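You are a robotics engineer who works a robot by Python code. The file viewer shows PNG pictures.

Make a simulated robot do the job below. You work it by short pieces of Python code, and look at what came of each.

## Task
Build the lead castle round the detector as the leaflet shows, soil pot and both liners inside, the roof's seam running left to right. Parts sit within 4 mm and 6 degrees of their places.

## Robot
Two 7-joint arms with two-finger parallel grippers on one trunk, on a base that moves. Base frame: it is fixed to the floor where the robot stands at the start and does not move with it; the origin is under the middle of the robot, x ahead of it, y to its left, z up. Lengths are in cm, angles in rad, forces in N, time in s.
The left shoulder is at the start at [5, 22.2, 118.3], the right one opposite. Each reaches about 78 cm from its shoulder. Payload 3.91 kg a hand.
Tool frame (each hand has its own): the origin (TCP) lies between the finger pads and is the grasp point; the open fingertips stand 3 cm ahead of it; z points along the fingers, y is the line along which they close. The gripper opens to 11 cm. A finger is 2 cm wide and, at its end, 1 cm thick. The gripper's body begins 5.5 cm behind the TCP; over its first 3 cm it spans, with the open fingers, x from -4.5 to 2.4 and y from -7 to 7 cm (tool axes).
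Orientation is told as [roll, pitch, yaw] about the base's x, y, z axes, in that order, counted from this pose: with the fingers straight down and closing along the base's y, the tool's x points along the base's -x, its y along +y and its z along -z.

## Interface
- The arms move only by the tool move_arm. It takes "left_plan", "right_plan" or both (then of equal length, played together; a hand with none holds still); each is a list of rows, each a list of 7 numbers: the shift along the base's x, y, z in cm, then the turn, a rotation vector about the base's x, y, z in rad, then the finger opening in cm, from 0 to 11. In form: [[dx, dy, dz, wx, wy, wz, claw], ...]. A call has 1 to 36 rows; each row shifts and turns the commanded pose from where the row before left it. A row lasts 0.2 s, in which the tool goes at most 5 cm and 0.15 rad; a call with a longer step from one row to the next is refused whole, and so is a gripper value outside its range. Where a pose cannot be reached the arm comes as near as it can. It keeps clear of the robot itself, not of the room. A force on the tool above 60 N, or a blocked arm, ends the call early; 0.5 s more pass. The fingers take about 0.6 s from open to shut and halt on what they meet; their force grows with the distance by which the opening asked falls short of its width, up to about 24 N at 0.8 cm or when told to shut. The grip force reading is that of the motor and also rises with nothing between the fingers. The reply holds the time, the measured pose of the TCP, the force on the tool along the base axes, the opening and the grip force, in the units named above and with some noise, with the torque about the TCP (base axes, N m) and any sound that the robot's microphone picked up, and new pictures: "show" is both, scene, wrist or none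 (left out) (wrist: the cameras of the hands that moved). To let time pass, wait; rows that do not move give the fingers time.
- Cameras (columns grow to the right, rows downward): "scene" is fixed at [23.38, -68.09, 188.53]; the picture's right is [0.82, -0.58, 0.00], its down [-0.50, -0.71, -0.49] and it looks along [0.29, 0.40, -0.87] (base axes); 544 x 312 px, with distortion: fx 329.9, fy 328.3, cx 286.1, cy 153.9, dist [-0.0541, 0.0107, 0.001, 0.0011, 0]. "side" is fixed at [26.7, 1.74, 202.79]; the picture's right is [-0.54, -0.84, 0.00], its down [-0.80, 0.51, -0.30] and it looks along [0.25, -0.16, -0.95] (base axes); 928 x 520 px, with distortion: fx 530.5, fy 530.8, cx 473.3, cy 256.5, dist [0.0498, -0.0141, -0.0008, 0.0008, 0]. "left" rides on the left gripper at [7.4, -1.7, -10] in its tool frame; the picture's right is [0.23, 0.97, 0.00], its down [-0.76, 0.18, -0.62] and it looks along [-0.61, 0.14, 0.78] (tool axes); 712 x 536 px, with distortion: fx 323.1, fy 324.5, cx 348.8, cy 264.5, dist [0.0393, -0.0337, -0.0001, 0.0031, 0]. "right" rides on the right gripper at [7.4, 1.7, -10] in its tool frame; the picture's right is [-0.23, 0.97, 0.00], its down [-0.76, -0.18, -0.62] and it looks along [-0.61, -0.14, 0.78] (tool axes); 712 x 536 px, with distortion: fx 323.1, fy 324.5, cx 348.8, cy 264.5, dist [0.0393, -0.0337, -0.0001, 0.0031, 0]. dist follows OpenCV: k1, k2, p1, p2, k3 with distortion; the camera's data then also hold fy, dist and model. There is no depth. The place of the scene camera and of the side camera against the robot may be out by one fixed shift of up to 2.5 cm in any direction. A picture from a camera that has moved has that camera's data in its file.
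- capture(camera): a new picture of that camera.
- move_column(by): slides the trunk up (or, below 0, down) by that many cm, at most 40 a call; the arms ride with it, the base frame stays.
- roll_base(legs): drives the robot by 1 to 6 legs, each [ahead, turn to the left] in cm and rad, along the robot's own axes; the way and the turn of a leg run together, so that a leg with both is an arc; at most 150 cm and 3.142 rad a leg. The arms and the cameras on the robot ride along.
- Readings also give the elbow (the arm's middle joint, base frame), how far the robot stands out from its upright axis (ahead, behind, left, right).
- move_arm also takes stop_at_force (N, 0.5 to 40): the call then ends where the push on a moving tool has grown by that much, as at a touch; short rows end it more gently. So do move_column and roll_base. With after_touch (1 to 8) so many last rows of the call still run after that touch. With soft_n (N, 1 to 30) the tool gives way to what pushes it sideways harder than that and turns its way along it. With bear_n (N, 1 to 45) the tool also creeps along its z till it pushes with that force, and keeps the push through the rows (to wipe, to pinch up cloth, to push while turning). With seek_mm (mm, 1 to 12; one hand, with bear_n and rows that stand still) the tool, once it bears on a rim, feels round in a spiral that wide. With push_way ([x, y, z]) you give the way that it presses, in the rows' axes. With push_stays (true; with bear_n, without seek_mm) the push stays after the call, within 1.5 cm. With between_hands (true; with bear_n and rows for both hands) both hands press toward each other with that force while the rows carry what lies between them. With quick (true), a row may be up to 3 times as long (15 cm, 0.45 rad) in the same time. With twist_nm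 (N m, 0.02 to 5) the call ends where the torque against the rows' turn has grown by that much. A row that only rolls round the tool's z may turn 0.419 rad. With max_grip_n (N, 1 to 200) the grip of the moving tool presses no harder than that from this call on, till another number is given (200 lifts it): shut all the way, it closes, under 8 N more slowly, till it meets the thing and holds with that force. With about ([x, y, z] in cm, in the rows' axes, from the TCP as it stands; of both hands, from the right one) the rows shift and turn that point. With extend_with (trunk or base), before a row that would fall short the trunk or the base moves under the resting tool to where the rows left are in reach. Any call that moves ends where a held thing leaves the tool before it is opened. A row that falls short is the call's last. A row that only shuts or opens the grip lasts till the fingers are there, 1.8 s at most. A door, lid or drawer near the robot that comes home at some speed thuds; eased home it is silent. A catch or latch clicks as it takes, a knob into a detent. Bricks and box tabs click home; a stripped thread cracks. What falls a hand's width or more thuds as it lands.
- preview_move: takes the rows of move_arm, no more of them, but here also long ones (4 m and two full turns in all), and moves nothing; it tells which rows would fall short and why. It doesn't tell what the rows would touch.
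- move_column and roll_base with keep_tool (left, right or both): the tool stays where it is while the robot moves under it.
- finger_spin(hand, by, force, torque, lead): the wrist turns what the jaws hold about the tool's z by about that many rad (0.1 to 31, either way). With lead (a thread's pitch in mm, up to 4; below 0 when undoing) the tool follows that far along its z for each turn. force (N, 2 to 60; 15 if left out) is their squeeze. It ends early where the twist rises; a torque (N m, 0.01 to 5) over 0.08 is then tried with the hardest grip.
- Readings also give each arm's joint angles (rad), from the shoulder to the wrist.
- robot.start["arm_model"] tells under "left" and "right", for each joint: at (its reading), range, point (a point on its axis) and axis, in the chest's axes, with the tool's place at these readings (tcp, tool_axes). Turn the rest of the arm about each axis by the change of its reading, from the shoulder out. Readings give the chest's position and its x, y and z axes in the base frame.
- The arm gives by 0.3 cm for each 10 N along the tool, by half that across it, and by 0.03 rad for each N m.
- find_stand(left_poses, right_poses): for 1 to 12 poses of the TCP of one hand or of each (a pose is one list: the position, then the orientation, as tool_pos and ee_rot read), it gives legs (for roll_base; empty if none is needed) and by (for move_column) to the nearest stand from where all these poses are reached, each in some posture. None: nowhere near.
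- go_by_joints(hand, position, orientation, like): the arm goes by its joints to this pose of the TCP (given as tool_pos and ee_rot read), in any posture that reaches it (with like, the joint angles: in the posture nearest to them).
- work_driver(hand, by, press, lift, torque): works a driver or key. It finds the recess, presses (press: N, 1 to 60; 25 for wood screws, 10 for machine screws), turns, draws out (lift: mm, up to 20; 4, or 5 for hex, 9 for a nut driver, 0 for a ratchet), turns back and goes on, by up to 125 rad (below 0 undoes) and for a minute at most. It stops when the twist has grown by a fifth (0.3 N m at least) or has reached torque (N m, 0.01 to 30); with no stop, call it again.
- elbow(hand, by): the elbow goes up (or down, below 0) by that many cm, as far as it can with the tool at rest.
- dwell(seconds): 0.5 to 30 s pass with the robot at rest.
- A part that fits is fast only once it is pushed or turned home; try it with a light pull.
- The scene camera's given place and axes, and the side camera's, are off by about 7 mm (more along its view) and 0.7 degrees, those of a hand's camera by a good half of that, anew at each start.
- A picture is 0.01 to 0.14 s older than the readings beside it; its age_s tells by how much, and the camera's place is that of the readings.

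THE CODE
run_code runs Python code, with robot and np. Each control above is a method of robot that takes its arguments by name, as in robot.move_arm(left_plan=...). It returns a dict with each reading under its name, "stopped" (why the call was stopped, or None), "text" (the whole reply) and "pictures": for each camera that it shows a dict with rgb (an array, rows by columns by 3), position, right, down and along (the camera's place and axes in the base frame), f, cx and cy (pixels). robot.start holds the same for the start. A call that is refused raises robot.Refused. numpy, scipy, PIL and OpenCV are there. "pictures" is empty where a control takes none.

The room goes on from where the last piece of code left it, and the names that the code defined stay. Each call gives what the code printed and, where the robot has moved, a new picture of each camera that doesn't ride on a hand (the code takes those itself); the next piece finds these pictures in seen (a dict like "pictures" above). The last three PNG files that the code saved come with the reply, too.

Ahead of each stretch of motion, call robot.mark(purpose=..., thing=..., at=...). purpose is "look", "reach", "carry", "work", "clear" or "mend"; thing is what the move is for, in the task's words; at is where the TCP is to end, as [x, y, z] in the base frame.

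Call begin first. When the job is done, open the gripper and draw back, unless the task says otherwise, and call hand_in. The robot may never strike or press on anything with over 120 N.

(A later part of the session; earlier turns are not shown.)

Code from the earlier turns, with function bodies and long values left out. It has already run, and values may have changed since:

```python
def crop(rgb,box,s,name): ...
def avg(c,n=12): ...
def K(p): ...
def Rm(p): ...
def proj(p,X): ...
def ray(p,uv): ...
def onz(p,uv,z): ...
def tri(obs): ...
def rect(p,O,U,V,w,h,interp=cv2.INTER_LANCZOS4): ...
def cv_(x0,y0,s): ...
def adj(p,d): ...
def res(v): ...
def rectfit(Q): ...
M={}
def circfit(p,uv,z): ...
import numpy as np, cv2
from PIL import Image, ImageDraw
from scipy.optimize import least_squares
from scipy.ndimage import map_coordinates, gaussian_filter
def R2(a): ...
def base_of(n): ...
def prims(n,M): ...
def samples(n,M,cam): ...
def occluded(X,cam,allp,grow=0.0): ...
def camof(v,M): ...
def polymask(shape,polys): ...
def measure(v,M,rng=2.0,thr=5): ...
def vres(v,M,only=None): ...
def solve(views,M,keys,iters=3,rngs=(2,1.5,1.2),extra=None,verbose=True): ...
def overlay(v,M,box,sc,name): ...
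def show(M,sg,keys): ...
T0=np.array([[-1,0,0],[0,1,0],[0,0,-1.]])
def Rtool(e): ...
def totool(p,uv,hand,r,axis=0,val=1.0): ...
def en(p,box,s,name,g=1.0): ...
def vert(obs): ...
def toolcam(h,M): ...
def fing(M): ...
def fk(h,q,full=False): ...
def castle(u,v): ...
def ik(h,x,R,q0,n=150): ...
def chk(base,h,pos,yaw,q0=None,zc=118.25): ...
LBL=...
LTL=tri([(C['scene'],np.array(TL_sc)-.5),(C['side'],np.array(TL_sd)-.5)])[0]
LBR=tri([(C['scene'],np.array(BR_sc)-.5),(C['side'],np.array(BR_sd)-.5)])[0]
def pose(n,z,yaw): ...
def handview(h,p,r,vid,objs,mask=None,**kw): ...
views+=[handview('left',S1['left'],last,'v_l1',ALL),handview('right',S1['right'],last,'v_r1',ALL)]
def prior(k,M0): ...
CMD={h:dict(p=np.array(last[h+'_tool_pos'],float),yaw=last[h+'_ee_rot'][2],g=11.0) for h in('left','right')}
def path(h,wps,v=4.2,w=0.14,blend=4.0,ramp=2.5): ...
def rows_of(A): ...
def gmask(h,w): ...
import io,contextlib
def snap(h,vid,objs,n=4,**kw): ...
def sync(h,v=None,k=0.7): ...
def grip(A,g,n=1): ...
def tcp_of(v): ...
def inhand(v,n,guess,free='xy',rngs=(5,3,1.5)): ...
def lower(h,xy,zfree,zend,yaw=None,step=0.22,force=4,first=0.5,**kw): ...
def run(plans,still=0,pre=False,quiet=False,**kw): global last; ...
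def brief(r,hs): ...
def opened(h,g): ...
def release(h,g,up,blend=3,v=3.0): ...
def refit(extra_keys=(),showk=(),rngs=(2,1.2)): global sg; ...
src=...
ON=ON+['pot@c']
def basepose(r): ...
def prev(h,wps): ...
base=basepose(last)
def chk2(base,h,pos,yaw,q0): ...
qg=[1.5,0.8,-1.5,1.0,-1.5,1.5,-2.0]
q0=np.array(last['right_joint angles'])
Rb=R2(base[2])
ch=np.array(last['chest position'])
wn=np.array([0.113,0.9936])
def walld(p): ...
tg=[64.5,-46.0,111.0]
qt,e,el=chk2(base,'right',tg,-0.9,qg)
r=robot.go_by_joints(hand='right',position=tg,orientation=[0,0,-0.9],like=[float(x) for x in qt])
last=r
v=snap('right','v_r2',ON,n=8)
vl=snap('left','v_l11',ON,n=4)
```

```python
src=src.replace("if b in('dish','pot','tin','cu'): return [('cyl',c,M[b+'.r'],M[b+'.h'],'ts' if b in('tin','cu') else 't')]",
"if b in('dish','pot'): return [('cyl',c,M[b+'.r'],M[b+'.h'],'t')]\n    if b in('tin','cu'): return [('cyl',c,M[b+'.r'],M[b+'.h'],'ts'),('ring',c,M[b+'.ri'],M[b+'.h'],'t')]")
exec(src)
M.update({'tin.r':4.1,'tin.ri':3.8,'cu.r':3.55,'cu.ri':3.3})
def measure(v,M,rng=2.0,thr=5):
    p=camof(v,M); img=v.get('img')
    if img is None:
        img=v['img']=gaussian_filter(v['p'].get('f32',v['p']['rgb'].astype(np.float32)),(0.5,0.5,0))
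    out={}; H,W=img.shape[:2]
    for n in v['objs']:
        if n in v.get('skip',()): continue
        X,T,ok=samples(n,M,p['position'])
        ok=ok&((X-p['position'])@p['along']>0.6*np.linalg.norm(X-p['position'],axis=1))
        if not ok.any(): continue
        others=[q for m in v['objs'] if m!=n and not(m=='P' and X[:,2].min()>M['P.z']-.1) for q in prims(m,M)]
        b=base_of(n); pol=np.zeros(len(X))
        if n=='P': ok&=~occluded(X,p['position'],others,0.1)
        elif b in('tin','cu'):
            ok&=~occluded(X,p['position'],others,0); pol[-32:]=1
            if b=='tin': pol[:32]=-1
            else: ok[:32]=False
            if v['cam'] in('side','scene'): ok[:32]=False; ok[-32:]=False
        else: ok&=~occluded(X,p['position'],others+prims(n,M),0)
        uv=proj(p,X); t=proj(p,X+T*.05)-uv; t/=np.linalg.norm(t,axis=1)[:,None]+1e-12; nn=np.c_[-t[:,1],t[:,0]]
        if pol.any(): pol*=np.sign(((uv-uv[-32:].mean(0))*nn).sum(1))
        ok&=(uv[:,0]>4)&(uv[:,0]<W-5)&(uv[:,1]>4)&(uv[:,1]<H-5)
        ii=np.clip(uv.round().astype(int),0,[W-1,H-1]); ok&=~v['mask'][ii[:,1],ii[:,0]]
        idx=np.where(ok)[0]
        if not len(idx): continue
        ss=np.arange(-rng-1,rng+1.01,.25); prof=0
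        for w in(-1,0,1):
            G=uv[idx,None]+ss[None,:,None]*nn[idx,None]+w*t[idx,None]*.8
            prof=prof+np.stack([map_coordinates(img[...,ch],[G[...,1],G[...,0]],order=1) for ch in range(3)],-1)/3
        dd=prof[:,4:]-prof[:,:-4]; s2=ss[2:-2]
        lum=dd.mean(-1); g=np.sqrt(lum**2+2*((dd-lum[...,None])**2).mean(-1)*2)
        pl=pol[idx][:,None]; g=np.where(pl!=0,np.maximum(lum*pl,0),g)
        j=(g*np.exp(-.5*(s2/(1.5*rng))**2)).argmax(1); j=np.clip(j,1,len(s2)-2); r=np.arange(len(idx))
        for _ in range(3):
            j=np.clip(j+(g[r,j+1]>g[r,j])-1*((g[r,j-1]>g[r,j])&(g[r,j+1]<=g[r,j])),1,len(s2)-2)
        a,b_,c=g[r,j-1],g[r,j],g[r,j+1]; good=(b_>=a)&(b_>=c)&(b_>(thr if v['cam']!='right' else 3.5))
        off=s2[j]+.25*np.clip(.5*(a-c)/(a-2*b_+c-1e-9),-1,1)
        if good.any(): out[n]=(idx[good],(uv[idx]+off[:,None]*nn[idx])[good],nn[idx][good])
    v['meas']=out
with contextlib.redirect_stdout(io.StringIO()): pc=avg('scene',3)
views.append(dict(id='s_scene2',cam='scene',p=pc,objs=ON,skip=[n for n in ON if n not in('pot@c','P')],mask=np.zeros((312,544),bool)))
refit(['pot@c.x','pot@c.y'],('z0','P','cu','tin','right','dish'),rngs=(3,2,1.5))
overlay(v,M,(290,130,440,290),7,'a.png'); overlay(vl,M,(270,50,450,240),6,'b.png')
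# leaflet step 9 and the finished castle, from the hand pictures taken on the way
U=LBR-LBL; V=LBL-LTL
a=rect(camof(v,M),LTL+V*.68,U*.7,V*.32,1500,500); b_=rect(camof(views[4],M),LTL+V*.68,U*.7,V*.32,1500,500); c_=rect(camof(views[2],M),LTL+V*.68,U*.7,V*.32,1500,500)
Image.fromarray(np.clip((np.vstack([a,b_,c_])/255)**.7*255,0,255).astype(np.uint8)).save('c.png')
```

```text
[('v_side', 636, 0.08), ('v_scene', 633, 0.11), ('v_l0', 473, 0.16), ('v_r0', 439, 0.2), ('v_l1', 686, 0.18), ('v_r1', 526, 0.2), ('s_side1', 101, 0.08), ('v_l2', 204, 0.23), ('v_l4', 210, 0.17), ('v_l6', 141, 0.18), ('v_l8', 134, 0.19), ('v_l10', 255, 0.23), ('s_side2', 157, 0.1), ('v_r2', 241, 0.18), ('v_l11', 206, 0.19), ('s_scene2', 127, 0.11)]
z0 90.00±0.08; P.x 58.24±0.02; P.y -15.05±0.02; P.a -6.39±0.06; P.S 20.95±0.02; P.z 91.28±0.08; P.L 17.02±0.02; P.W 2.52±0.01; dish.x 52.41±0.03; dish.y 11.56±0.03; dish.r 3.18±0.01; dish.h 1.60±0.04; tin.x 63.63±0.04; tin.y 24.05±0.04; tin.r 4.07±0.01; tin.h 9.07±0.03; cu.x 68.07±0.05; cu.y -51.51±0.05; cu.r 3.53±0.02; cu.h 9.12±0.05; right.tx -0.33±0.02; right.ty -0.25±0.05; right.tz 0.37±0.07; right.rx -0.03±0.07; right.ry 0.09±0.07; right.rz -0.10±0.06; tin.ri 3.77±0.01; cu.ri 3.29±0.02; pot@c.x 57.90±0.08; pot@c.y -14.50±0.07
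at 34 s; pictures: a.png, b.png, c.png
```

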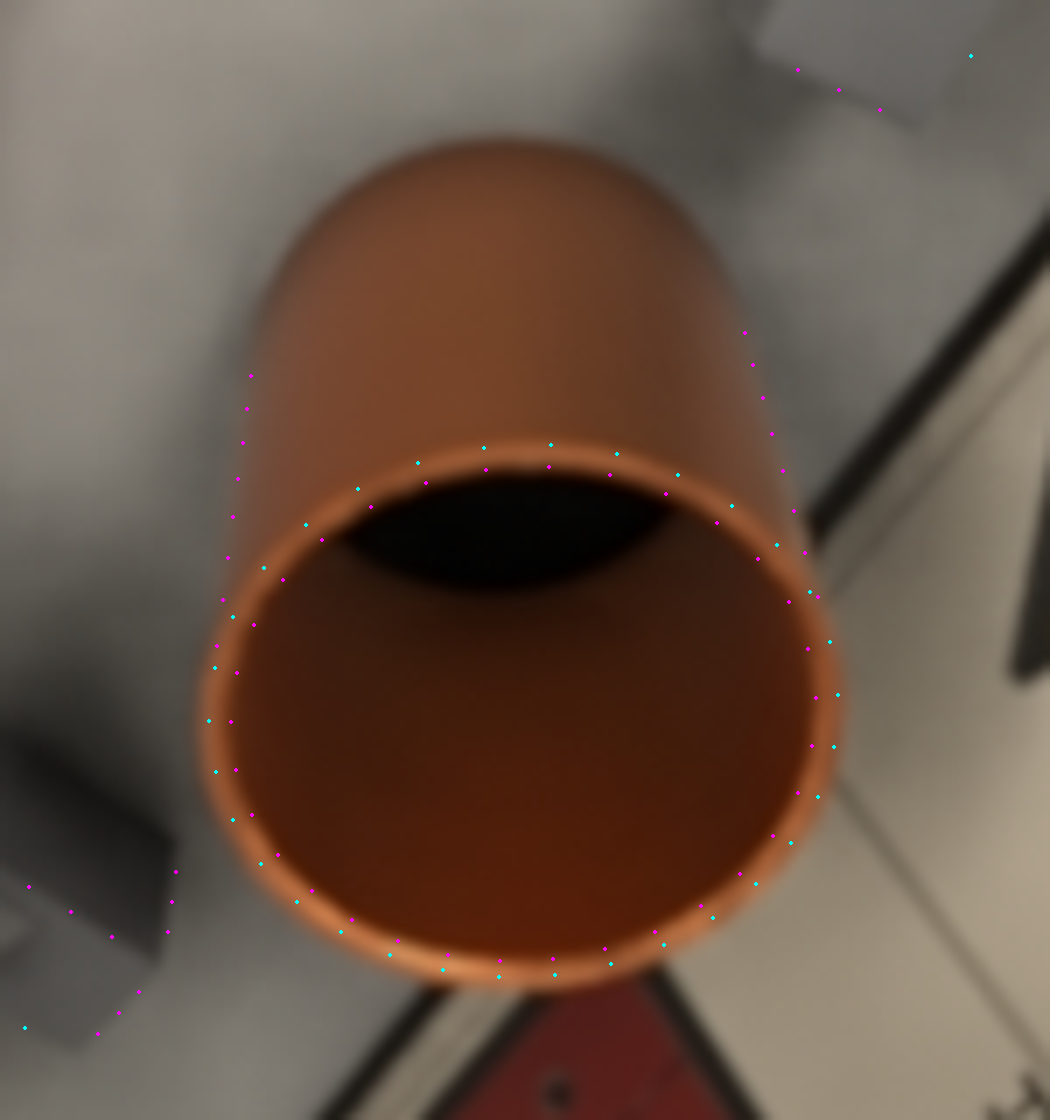

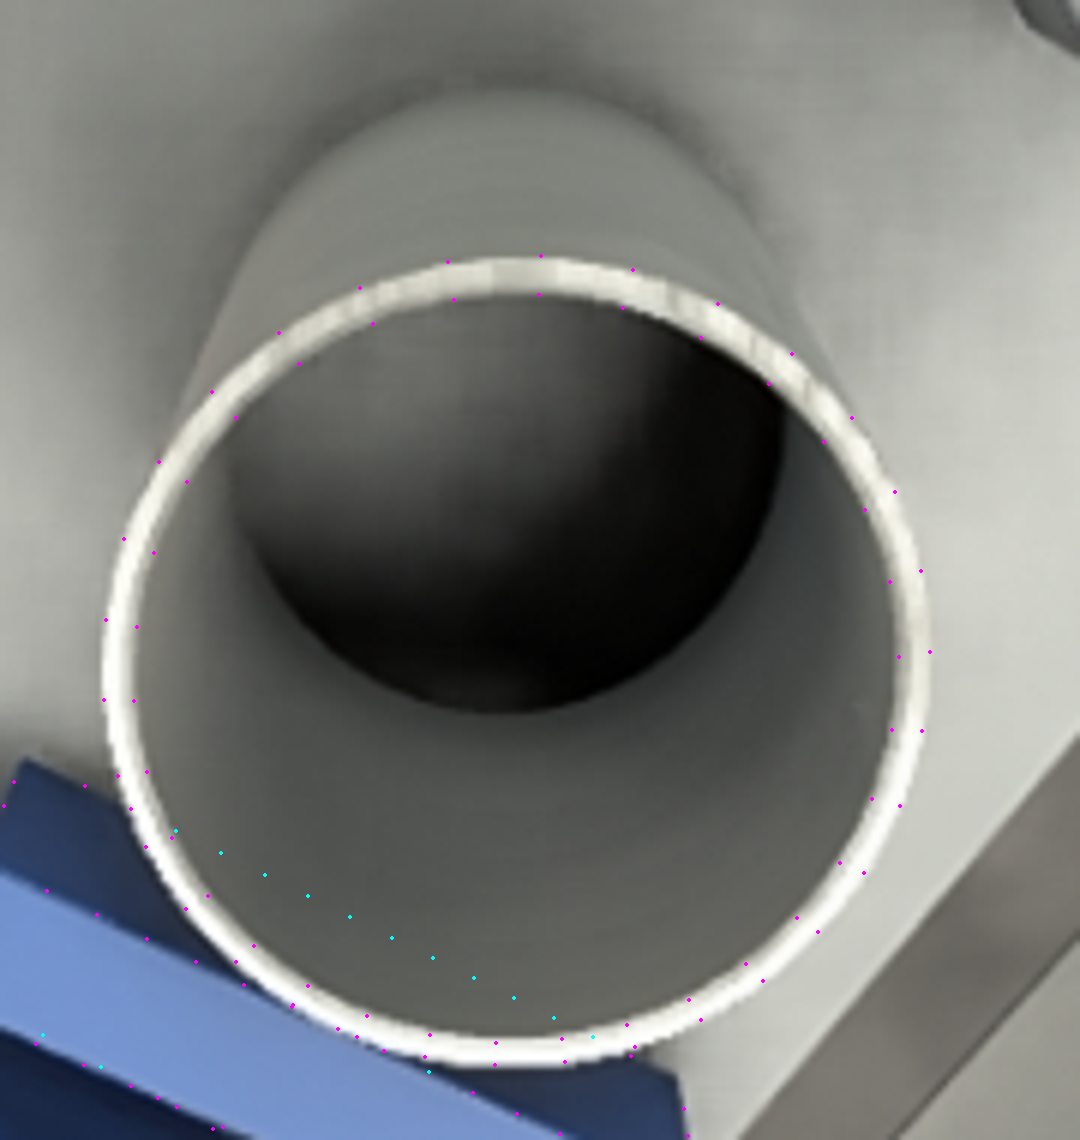

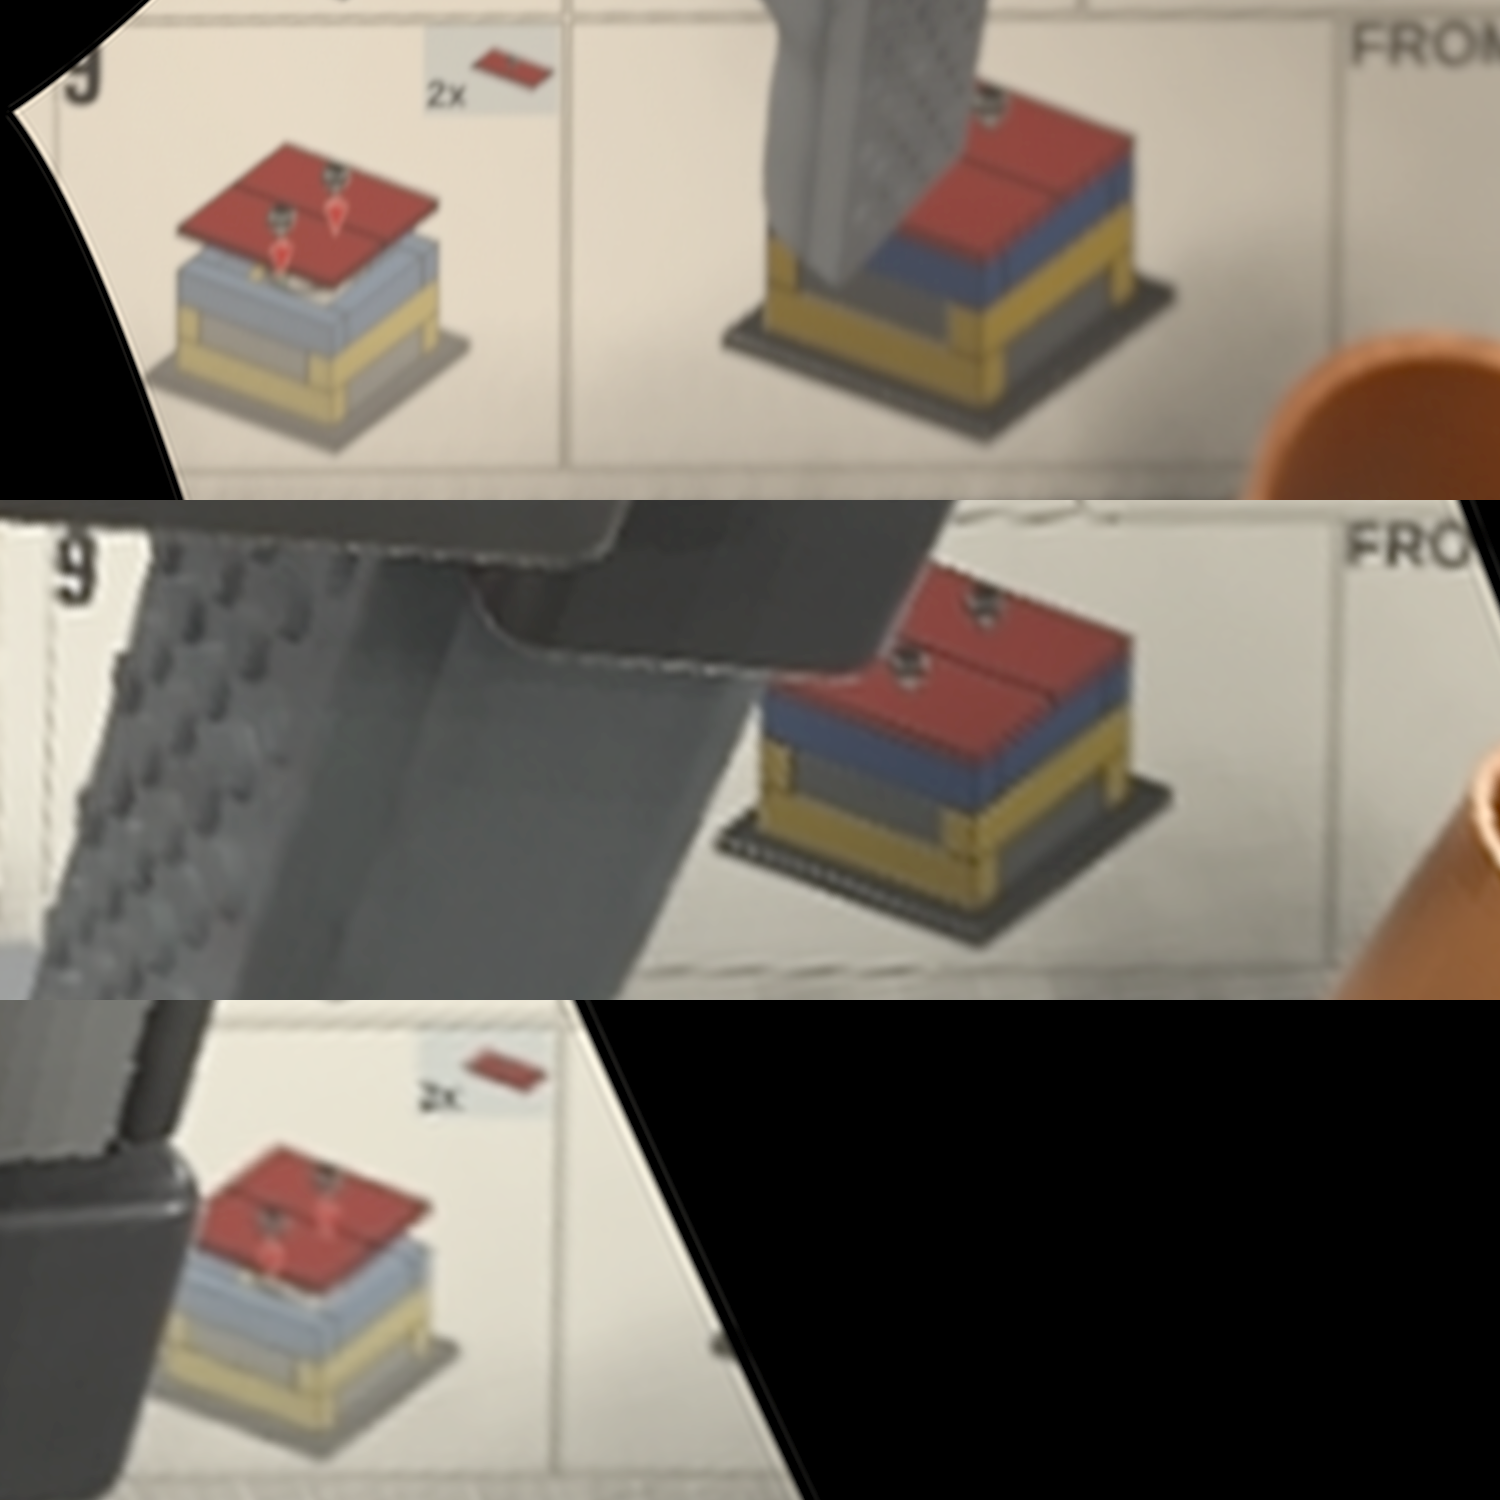

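```python
M['pot@c.x'],M['pot@c.y']=58.3,-15.05
sync('right',v)
A=grip(path('right',[(M['cu.x'],M['cu.y'],106,-.9,9.2),(M['cu.x'],M['cu.y'],98.7)],v=3.2,blend=3),6.1)
run({'right':A},still=1)
vg=snap('right','v_r3',ON,n=8)
off=inhand(vg,'cu@g',[M['cu.x'],M['cu.y'],M['z0']],rngs=(5,3,2))
overlay(vg['held'],M,(150,100,560,400),3.5,'a.png')
```

```text
right pos [68.18, -51.62, 98.53] err [ 0.11 -0.11 -0.17] rot [0.001, 0.0, -0.9] F [-1.5, -0.9, -0.1] T [0.03, 0.0, 0.0] w 7.19 gf 23.7 
   q [1.431, 0.843, -1.302, 0.829, -1.747, 1.627, -2.309] elb [39.83, -47.94, 116.28]
   t 36.8 chest [14.92, -3.76, 118.66] []
[('v_r3', 15, 0.34)]
cu@g world [ 68.11 -51.35  90.  ] in tool [0.16 0.01 8.55]
at 37 s; pictures: scene, side, a.png
```

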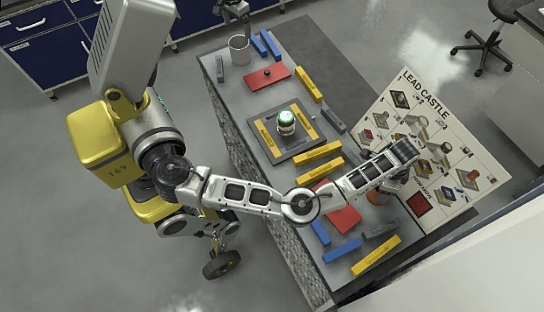

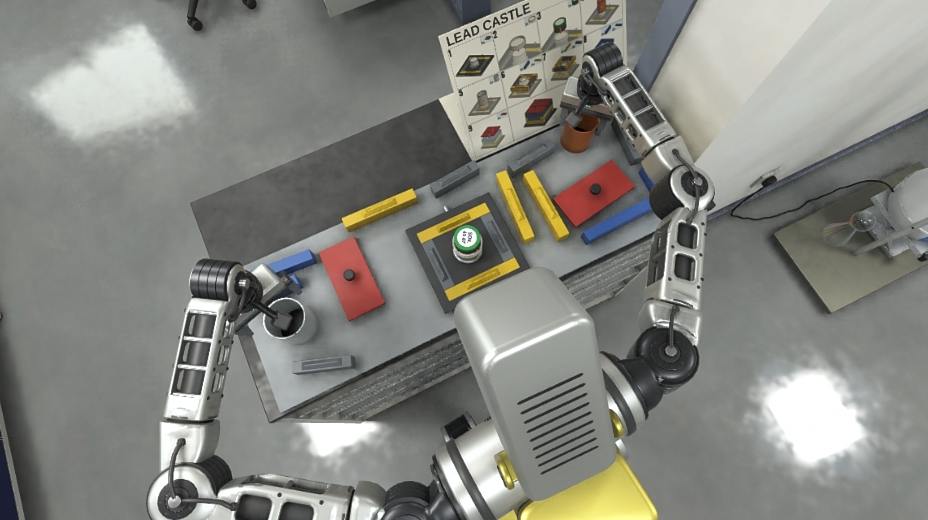

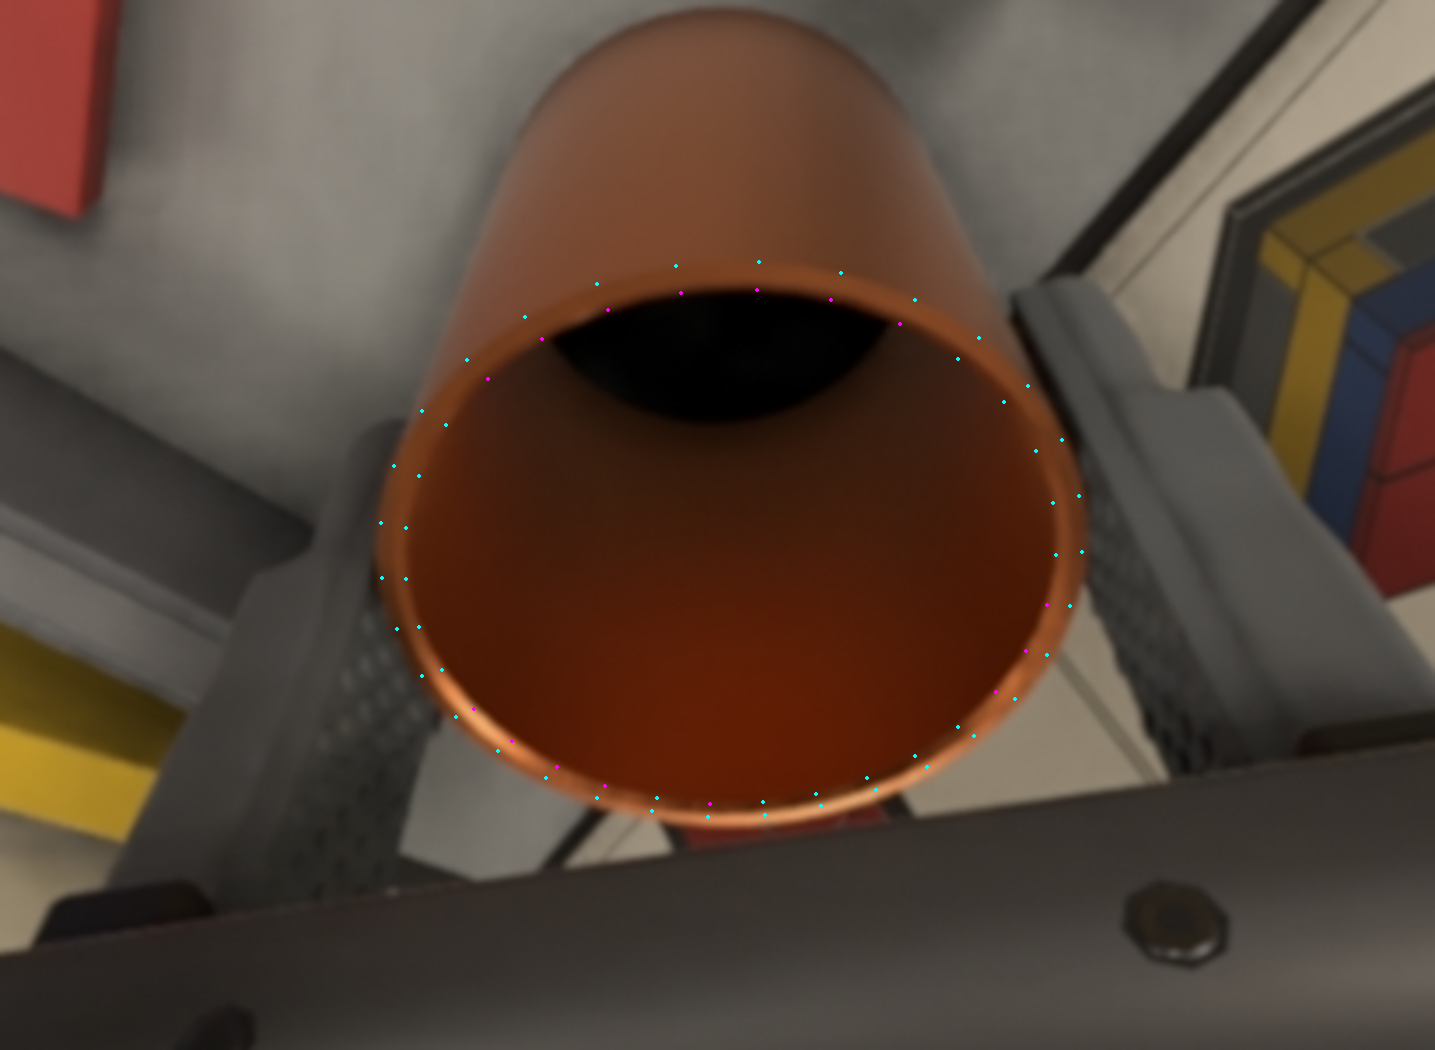

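```python
M['cu.r'],M['cu.ri']=3.6,3.34
sync('right',vg,.6)
ON=[n for n in ON if n!='cu']
robot.mark(purpose="carry",thing="copper liner",at=[M['P.x'],M['P.y'],99.85])
c=CMD['right']['p']
A=path('right',[(c[0]-.3,c[1],110),(M['P.x']+.1,M['P.y']-4,110.2,-.9),(M['P.x']+.1,M['P.y']-.1,109.0,-.9)],blend=[5,3],v=4)
run({'right':A},pre=True)
run({'right':A})
v=snap('right','v_r4',ON+['cu@h'],n=12)
p,R=tcp_of(v)
for k,x in zip('xyz',p+R@off): M['cu@h.'+k]=x
v['skip']=['cu@h','pot@c','dish@c','D']; views.append(v)
views[-2]['skip'].append('pot@c')
for u in views:
    if u['id']=='s_side2': u['skip'].append('pot@c')
v5=None
refit([],('z0','P','right','v_r4'))
overlay(v,M,(0,0,712,400),2.5,'a.png'); en(v['p'],(270,70,450,260),7,'b.png',.8)
```

```text
14 rows: every row is in reach
right pos [58.47, -15.05, 109.04] err [0.13 0.1  0.04] rot [0.001, -0.001, -0.897] F [0.2, 0.5, -4.5] T [0.0, 0.02, -0.06] w 7.17 gf 24.2 
   q [1.726, 0.524, -1.459, 1.689, -1.412, 1.74, -1.089] elb [45.09, -40.01, 122.8]
   t 40.1 chest [15.02, -3.95, 118.35] []
[('v_side', 632, 0.08), ('v_scene', 624, 0.11), ('v_l0', 475, 0.16), ('v_r0', 440, 0.2), ('v_l1', 690, 0.18), ('v_r1', 527, 0.21), ('s_side1', 101, 0.07), ('v_l2', 202, 0.23), ('v_l4', 209, 0.17), ('v_l6', 140, 0.17), ('v_l8', 134, 0.18), ('v_l10', 255, 0.23), ('s_side2', 129, 0.07), ('v_r2', 239, 0.17), ('v_l11', 203, 0.18), ('s_scene2', 105, 0.09), ('v_r4', 155, 0.15)]
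z0 90.00±0.08; P.x 58.24±0.02; P.y -15.05±0.02; P.a -6.38±0.06; P.S 20.95±0.02; P.z 91.28±0.08; P.L 17.03±0.02; P.W 2.52±0.01; right.tx -0.33±0.02; right.ty -0.25±0.05; right.tz 0.38±0.07; right.rx -0.03±0.06; right.ry 0.09±0.06; right.rz -0.10±0.05; v_r4.tx 0.01±0.04; v_r4.ty -0.00±0.04; v_r4.tz -0.00±0.04; v_r4.rx 0.00±0.06; v_r4.ry -0.01±0.06; v_r4.rz -0.01±0.05
at 40 s; pictures: scene, side, a.png, b.png
```

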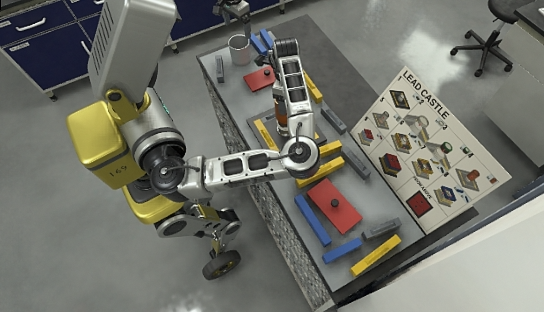

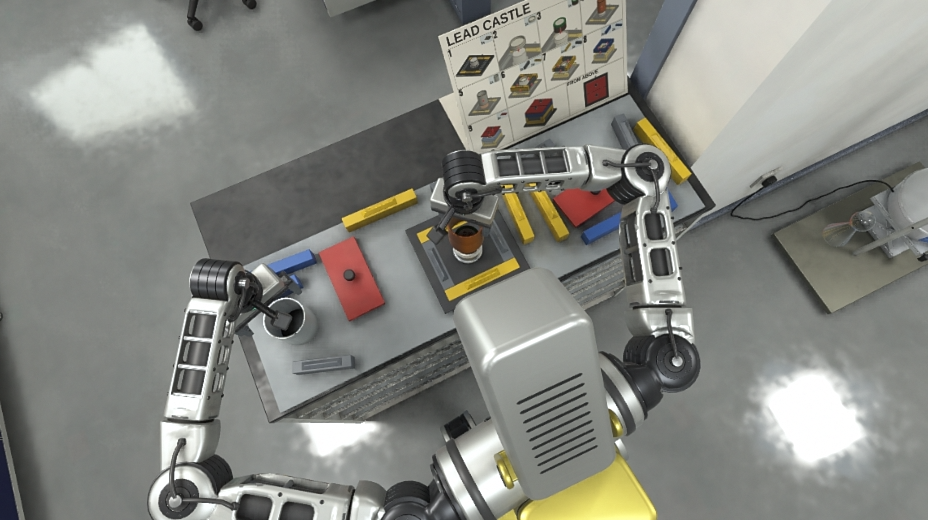

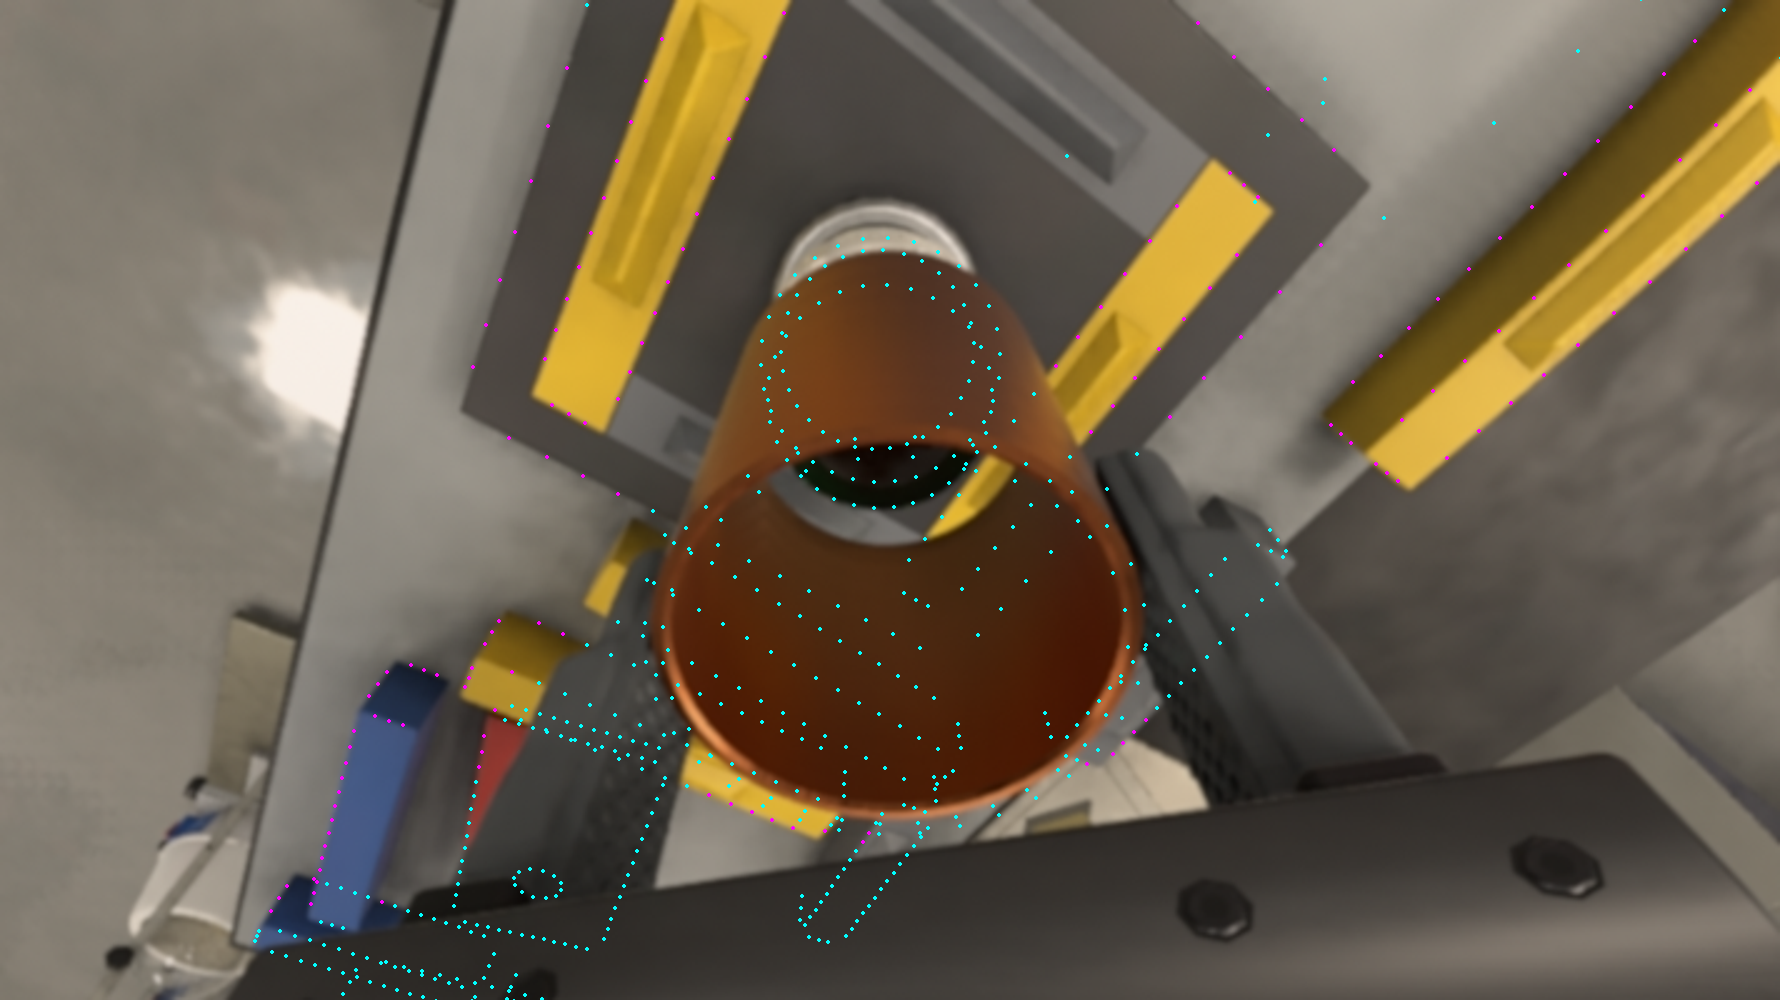

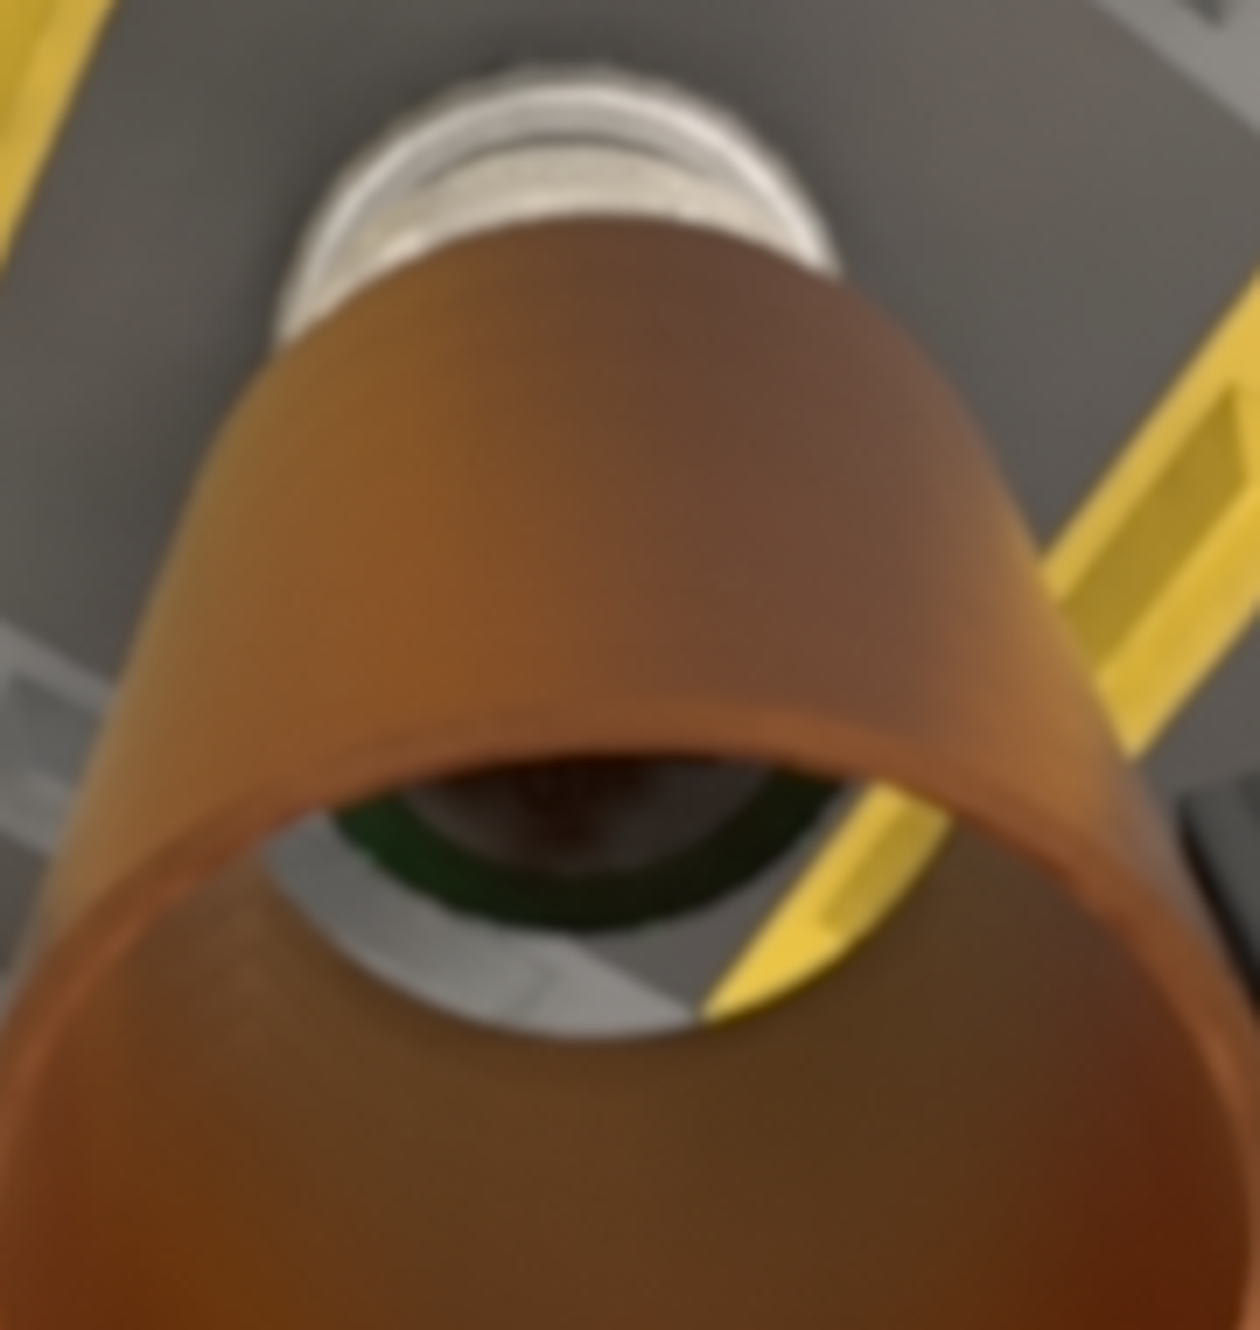

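```python
def arcs(v,c0,spec,rngs=(4,2.5,1.5),draw=None,fitz=False,thr=3):
    """spec: (z, r, mid angle from the direction to the camera (deg), half span (deg)); fits the common centre"""
    p=camof(v,M); img=gaussian_filter(v['p']['f32'],(.5,.5,0)); c=np.r_[c0[:2],0.]; a0=np.arctan2(*(p['position'][:2]-c[:2])[::-1])
    def pts(c,dt=0):
        o=[]
        for z,r,m,hs in spec:
            t=a0+np.radians(m+np.linspace(-hs,hs,max(7,int(hs/2.5))))+dt; o.append(np.c_[c[0]+r*np.cos(t),c[1]+r*np.sin(t),np.full(len(t),z+c[2])])
        return np.vstack(o)
    for rng in rngs:
        uv=proj(p,pts(c)); t=proj(p,pts(c,.01))-uv; t/=np.linalg.norm(t,axis=1)[:,None]; nn=np.c_[-t[:,1],t[:,0]]
        ss=np.arange(-rng-.5,rng+.51,.125); prof=0
        for w in(-1,0,1):
            G=uv[:,None]+ss[None,:,None]*nn[:,None]+w*t[:,None]; prof=prof+np.stack([map_coordinates(img[...,ch],[G[...,1],G[...,0]],order=3,prefilter=False) for ch in range(3)],-1)/3
        dd=prof[:,8:]-prof[:,:-8]; s2=ss[4:-4]; lum=dd.mean(-1); g=np.sqrt(lum**2+4*((dd-lum[...,None])**2).mean(-1))
        j=g.argmax(1); ok=(j>0)&(j<len(s2)-1)&(g.max(1)>thr); tg=uv+s2[j][:,None]*nn
        f=lambda x:np.r_[(((proj(p,pts(x))-tg)*nn).sum(1))[ok],x[2]/(.5 if fitz else 1e-4)]
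        s=least_squares(f,c,loss='cauchy',f_scale=.5); c=s.x
    if draw is not None: draw.append((proj(p,pts(c)),ok))
    return c,int(ok.sum()),len(ok),round(float(np.median(np.abs(s.fun))),2)
def drawarcs(v,dr,box,sc,name):
    im=Image.fromarray(np.clip((v['p']['f32']/255)**.8*255,0,255).astype(np.uint8)).crop(box); im=im.resize((int(im.width*sc),int(im.height*sc)),Image.BICUBIC); d_=ImageDraw.Draw(im)
    for uv,ok in dr:
        for (a,b),o in zip((uv+.5-box[:2])*sc,ok): d_.ellipse([a-2,b-2,a+2,b+2],fill=(255,0,255) if o else (0,255,255))
    im.save(name)
p,R=tcp_of(v); zb=p[2]-8.55; dr=[]
c_cu=arcs(v,p+R@off,[(zb,3.6,0,65),(zb,3.34,180,42)],draw=dr); print('cu bottom',c_cu,'tcp',p)
print(' with z',arcs(v,p+R@off,[(zb,3.6,0,65),(zb,3.34,180,42)],fitz=True))
print('cu top',arcs(v,p+R@off,[(zb+9.12,3.34,0,35),(zb+9.12,3.34,180,110)],fitz=True,draw=dr))
print('pot',arcs(v,[58.28,-15.05],[(99.25,2.73,180,50)],draw=dr,rngs=(2.5,1.5)))
print('dish',arcs(v,[58.28,-15.05],[(95.15,3.17,0,25)],draw=dr,rngs=(1.5,1)))
print('flange',arcs(v,[58.24,-15.05],[(91.28,3.25,0,70)],draw=dr,rngs=(2,1.5)))
drawarcs(v,dr,(250,70,470,340),5,'a.png')
# the dish and the pot as the sharp left camera saw them
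v8=[u for u in views if u['id']=='v_l8'][0]; dr=[]
print('dish in l8',arcs(v8,[58.28,-15.05],[(95.15,3.17,0,50),(96.75,3.17,80,22),(96.75,3.17,-80,22)],draw=dr,rngs=(2,1.2)))
print('flange in l8',arcs(v8,[58.24,-15.05],[(91.28,3.25,0,60)],draw=dr,rngs=(2,1.2)))
drawarcs(v8,dr,(270,80,440,240),6,'b.png')
```

```text
cu bottom (array([ 58.44, -14.93,  -0.  ]), 25, 42, 0.21) tcp [ 58.51 -15.06 109.03]
 with z (array([ 58.48, -14.99,  -0.37]), 42, 42, 0.12)
cu top (array([ 58.42, -14.8 ,  -0.07]), 51, 58, 0.24)
pot (array([ 58.36, -15.08,   0.  ]), 19, 20, 0.11)
dish (array([ 58.26, -15.01,  -0.  ]), 9, 10, 0.11)
flange (array([ 58.38, -15.29,   0.  ]), 23, 28, 0.39)
dish in l8 (array([ 58.32, -15.03,   0.  ]), 32, 36, 0.15)
flange in l8 (array([ 58.28, -14.88,   0.  ]), 16, 24, 0.18)
at 40 s; pictures: a.png, b.png
```

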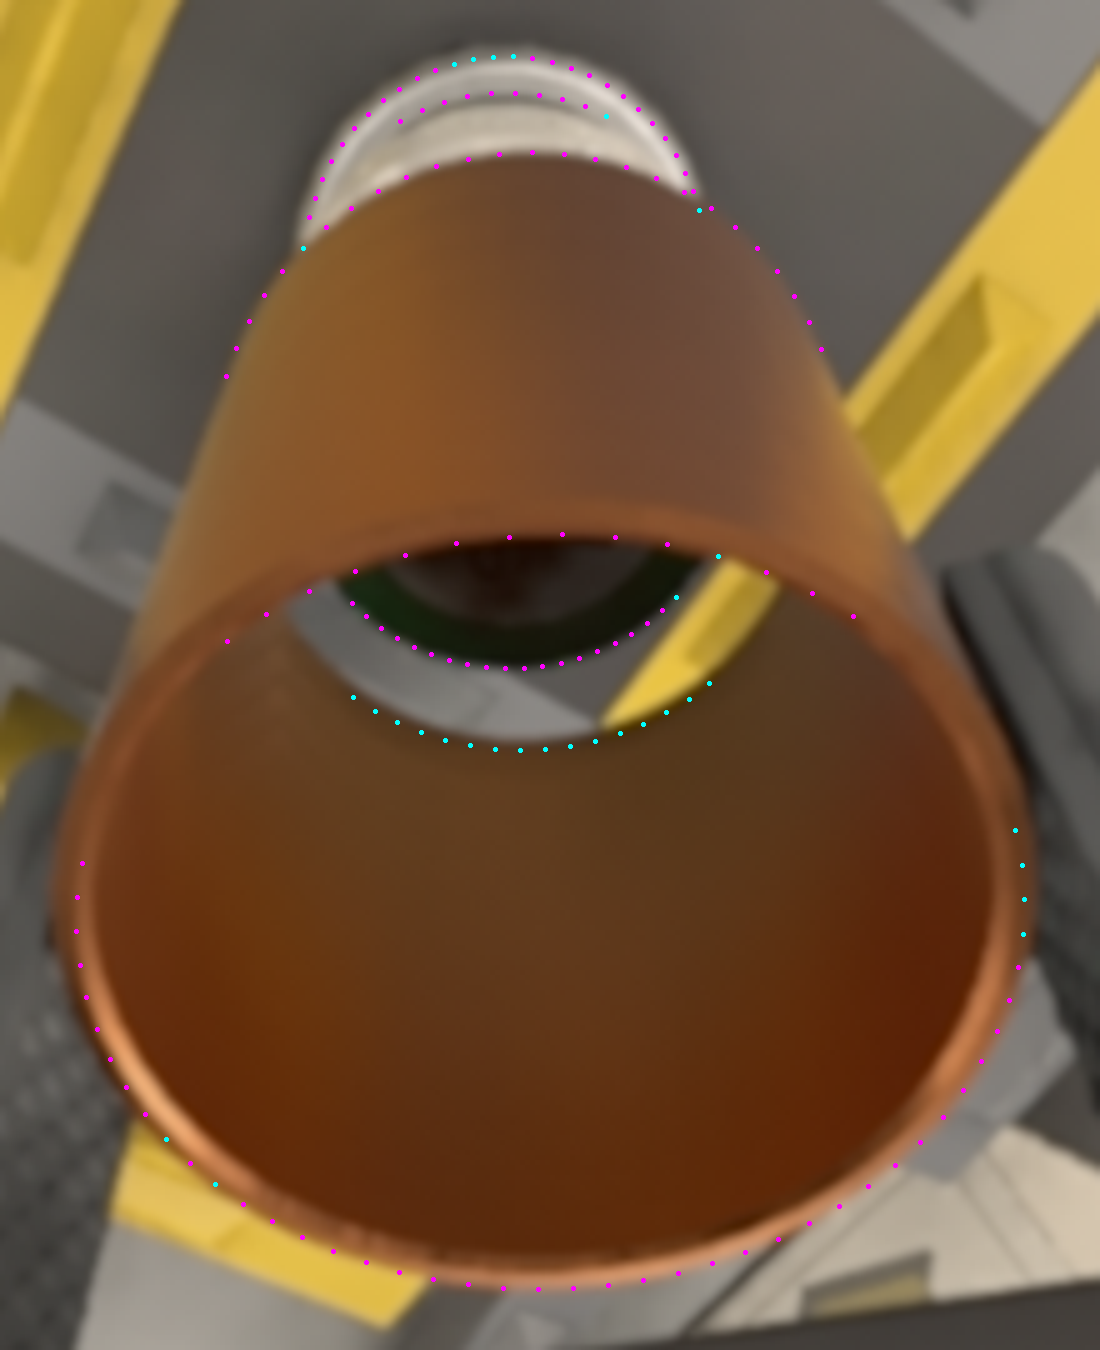

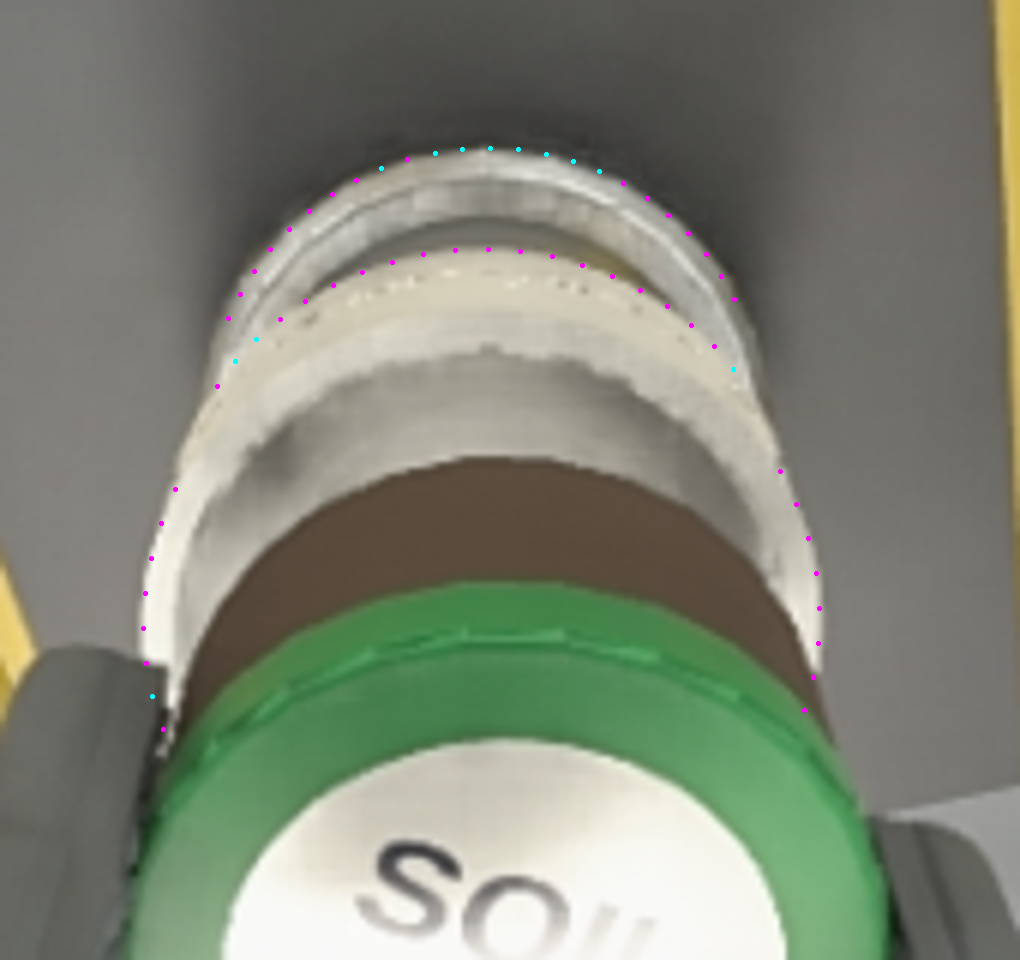

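```python
def lowerz(h,xy,zs,yaw=None,force=5,nxy=2,**kw):
    c=CMD[h]; yaw=c['yaw'] if yaw is None else yaw; Z=[c['p'][2]]
    for z,stp in zs:
        n=max(1,int(np.ceil(abs(Z[-1]-z)/stp))); Z+=list(np.linspace(Z[-1],z,n+1)[1:])
    Z=np.array(Z); f=np.clip(np.arange(len(Z))/nxy,0,1)
    A=np.c_[c['p'][0]+f*(xy[0]-c['p'][0]),c['p'][1]+f*(xy[1]-c['p'][1]),Z,c['yaw']+f*(yaw-c['yaw']),np.full(len(Z),c['g'])]
    r=run({h:A},stop_at_force=force,**kw); print('   stopped:',r['stopped'] and r['stopped'][:45],'of',len(Z)-1); return r
CMD['right']['p']=p.copy()
r=lowerz('right',p[:2]+[-.14,-.15],[(105.7,.55),(104.9,.27),(100.8,.5),(99.2,.23)])
print('liner bottom',r['right_tool_pos'][2]-8.55,'plate',M['P.z'])
v6=snap('right','v_r5',ON,n=6); Image.fromarray(v6['p']['rgb']).resize((1424,1072),Image.LANCZOS).save('a.png')
```

```text
right pos [58.14, -15.18, 100.42] err [-0.23  0.03  0.  ] rot [0.001, -0.001, -0.897] F [-0.6, -0.3, -3.2] T [-0.03, 0.05, -0.02] w 7.17 gf 23.8 
   q [1.574, 0.552, -1.543, 1.754, -1.562, 1.599, -1.073] elb [44.87, -41.08, 118.58]
   t 45.1 chest [15.0, -3.94, 118.34] []
   stopped: stopped in row 23 (right hand): the force on  of 26
liner bottom 91.87 plate 91.27763203881403
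at 45 s; pictures: scene, side, a.png
```

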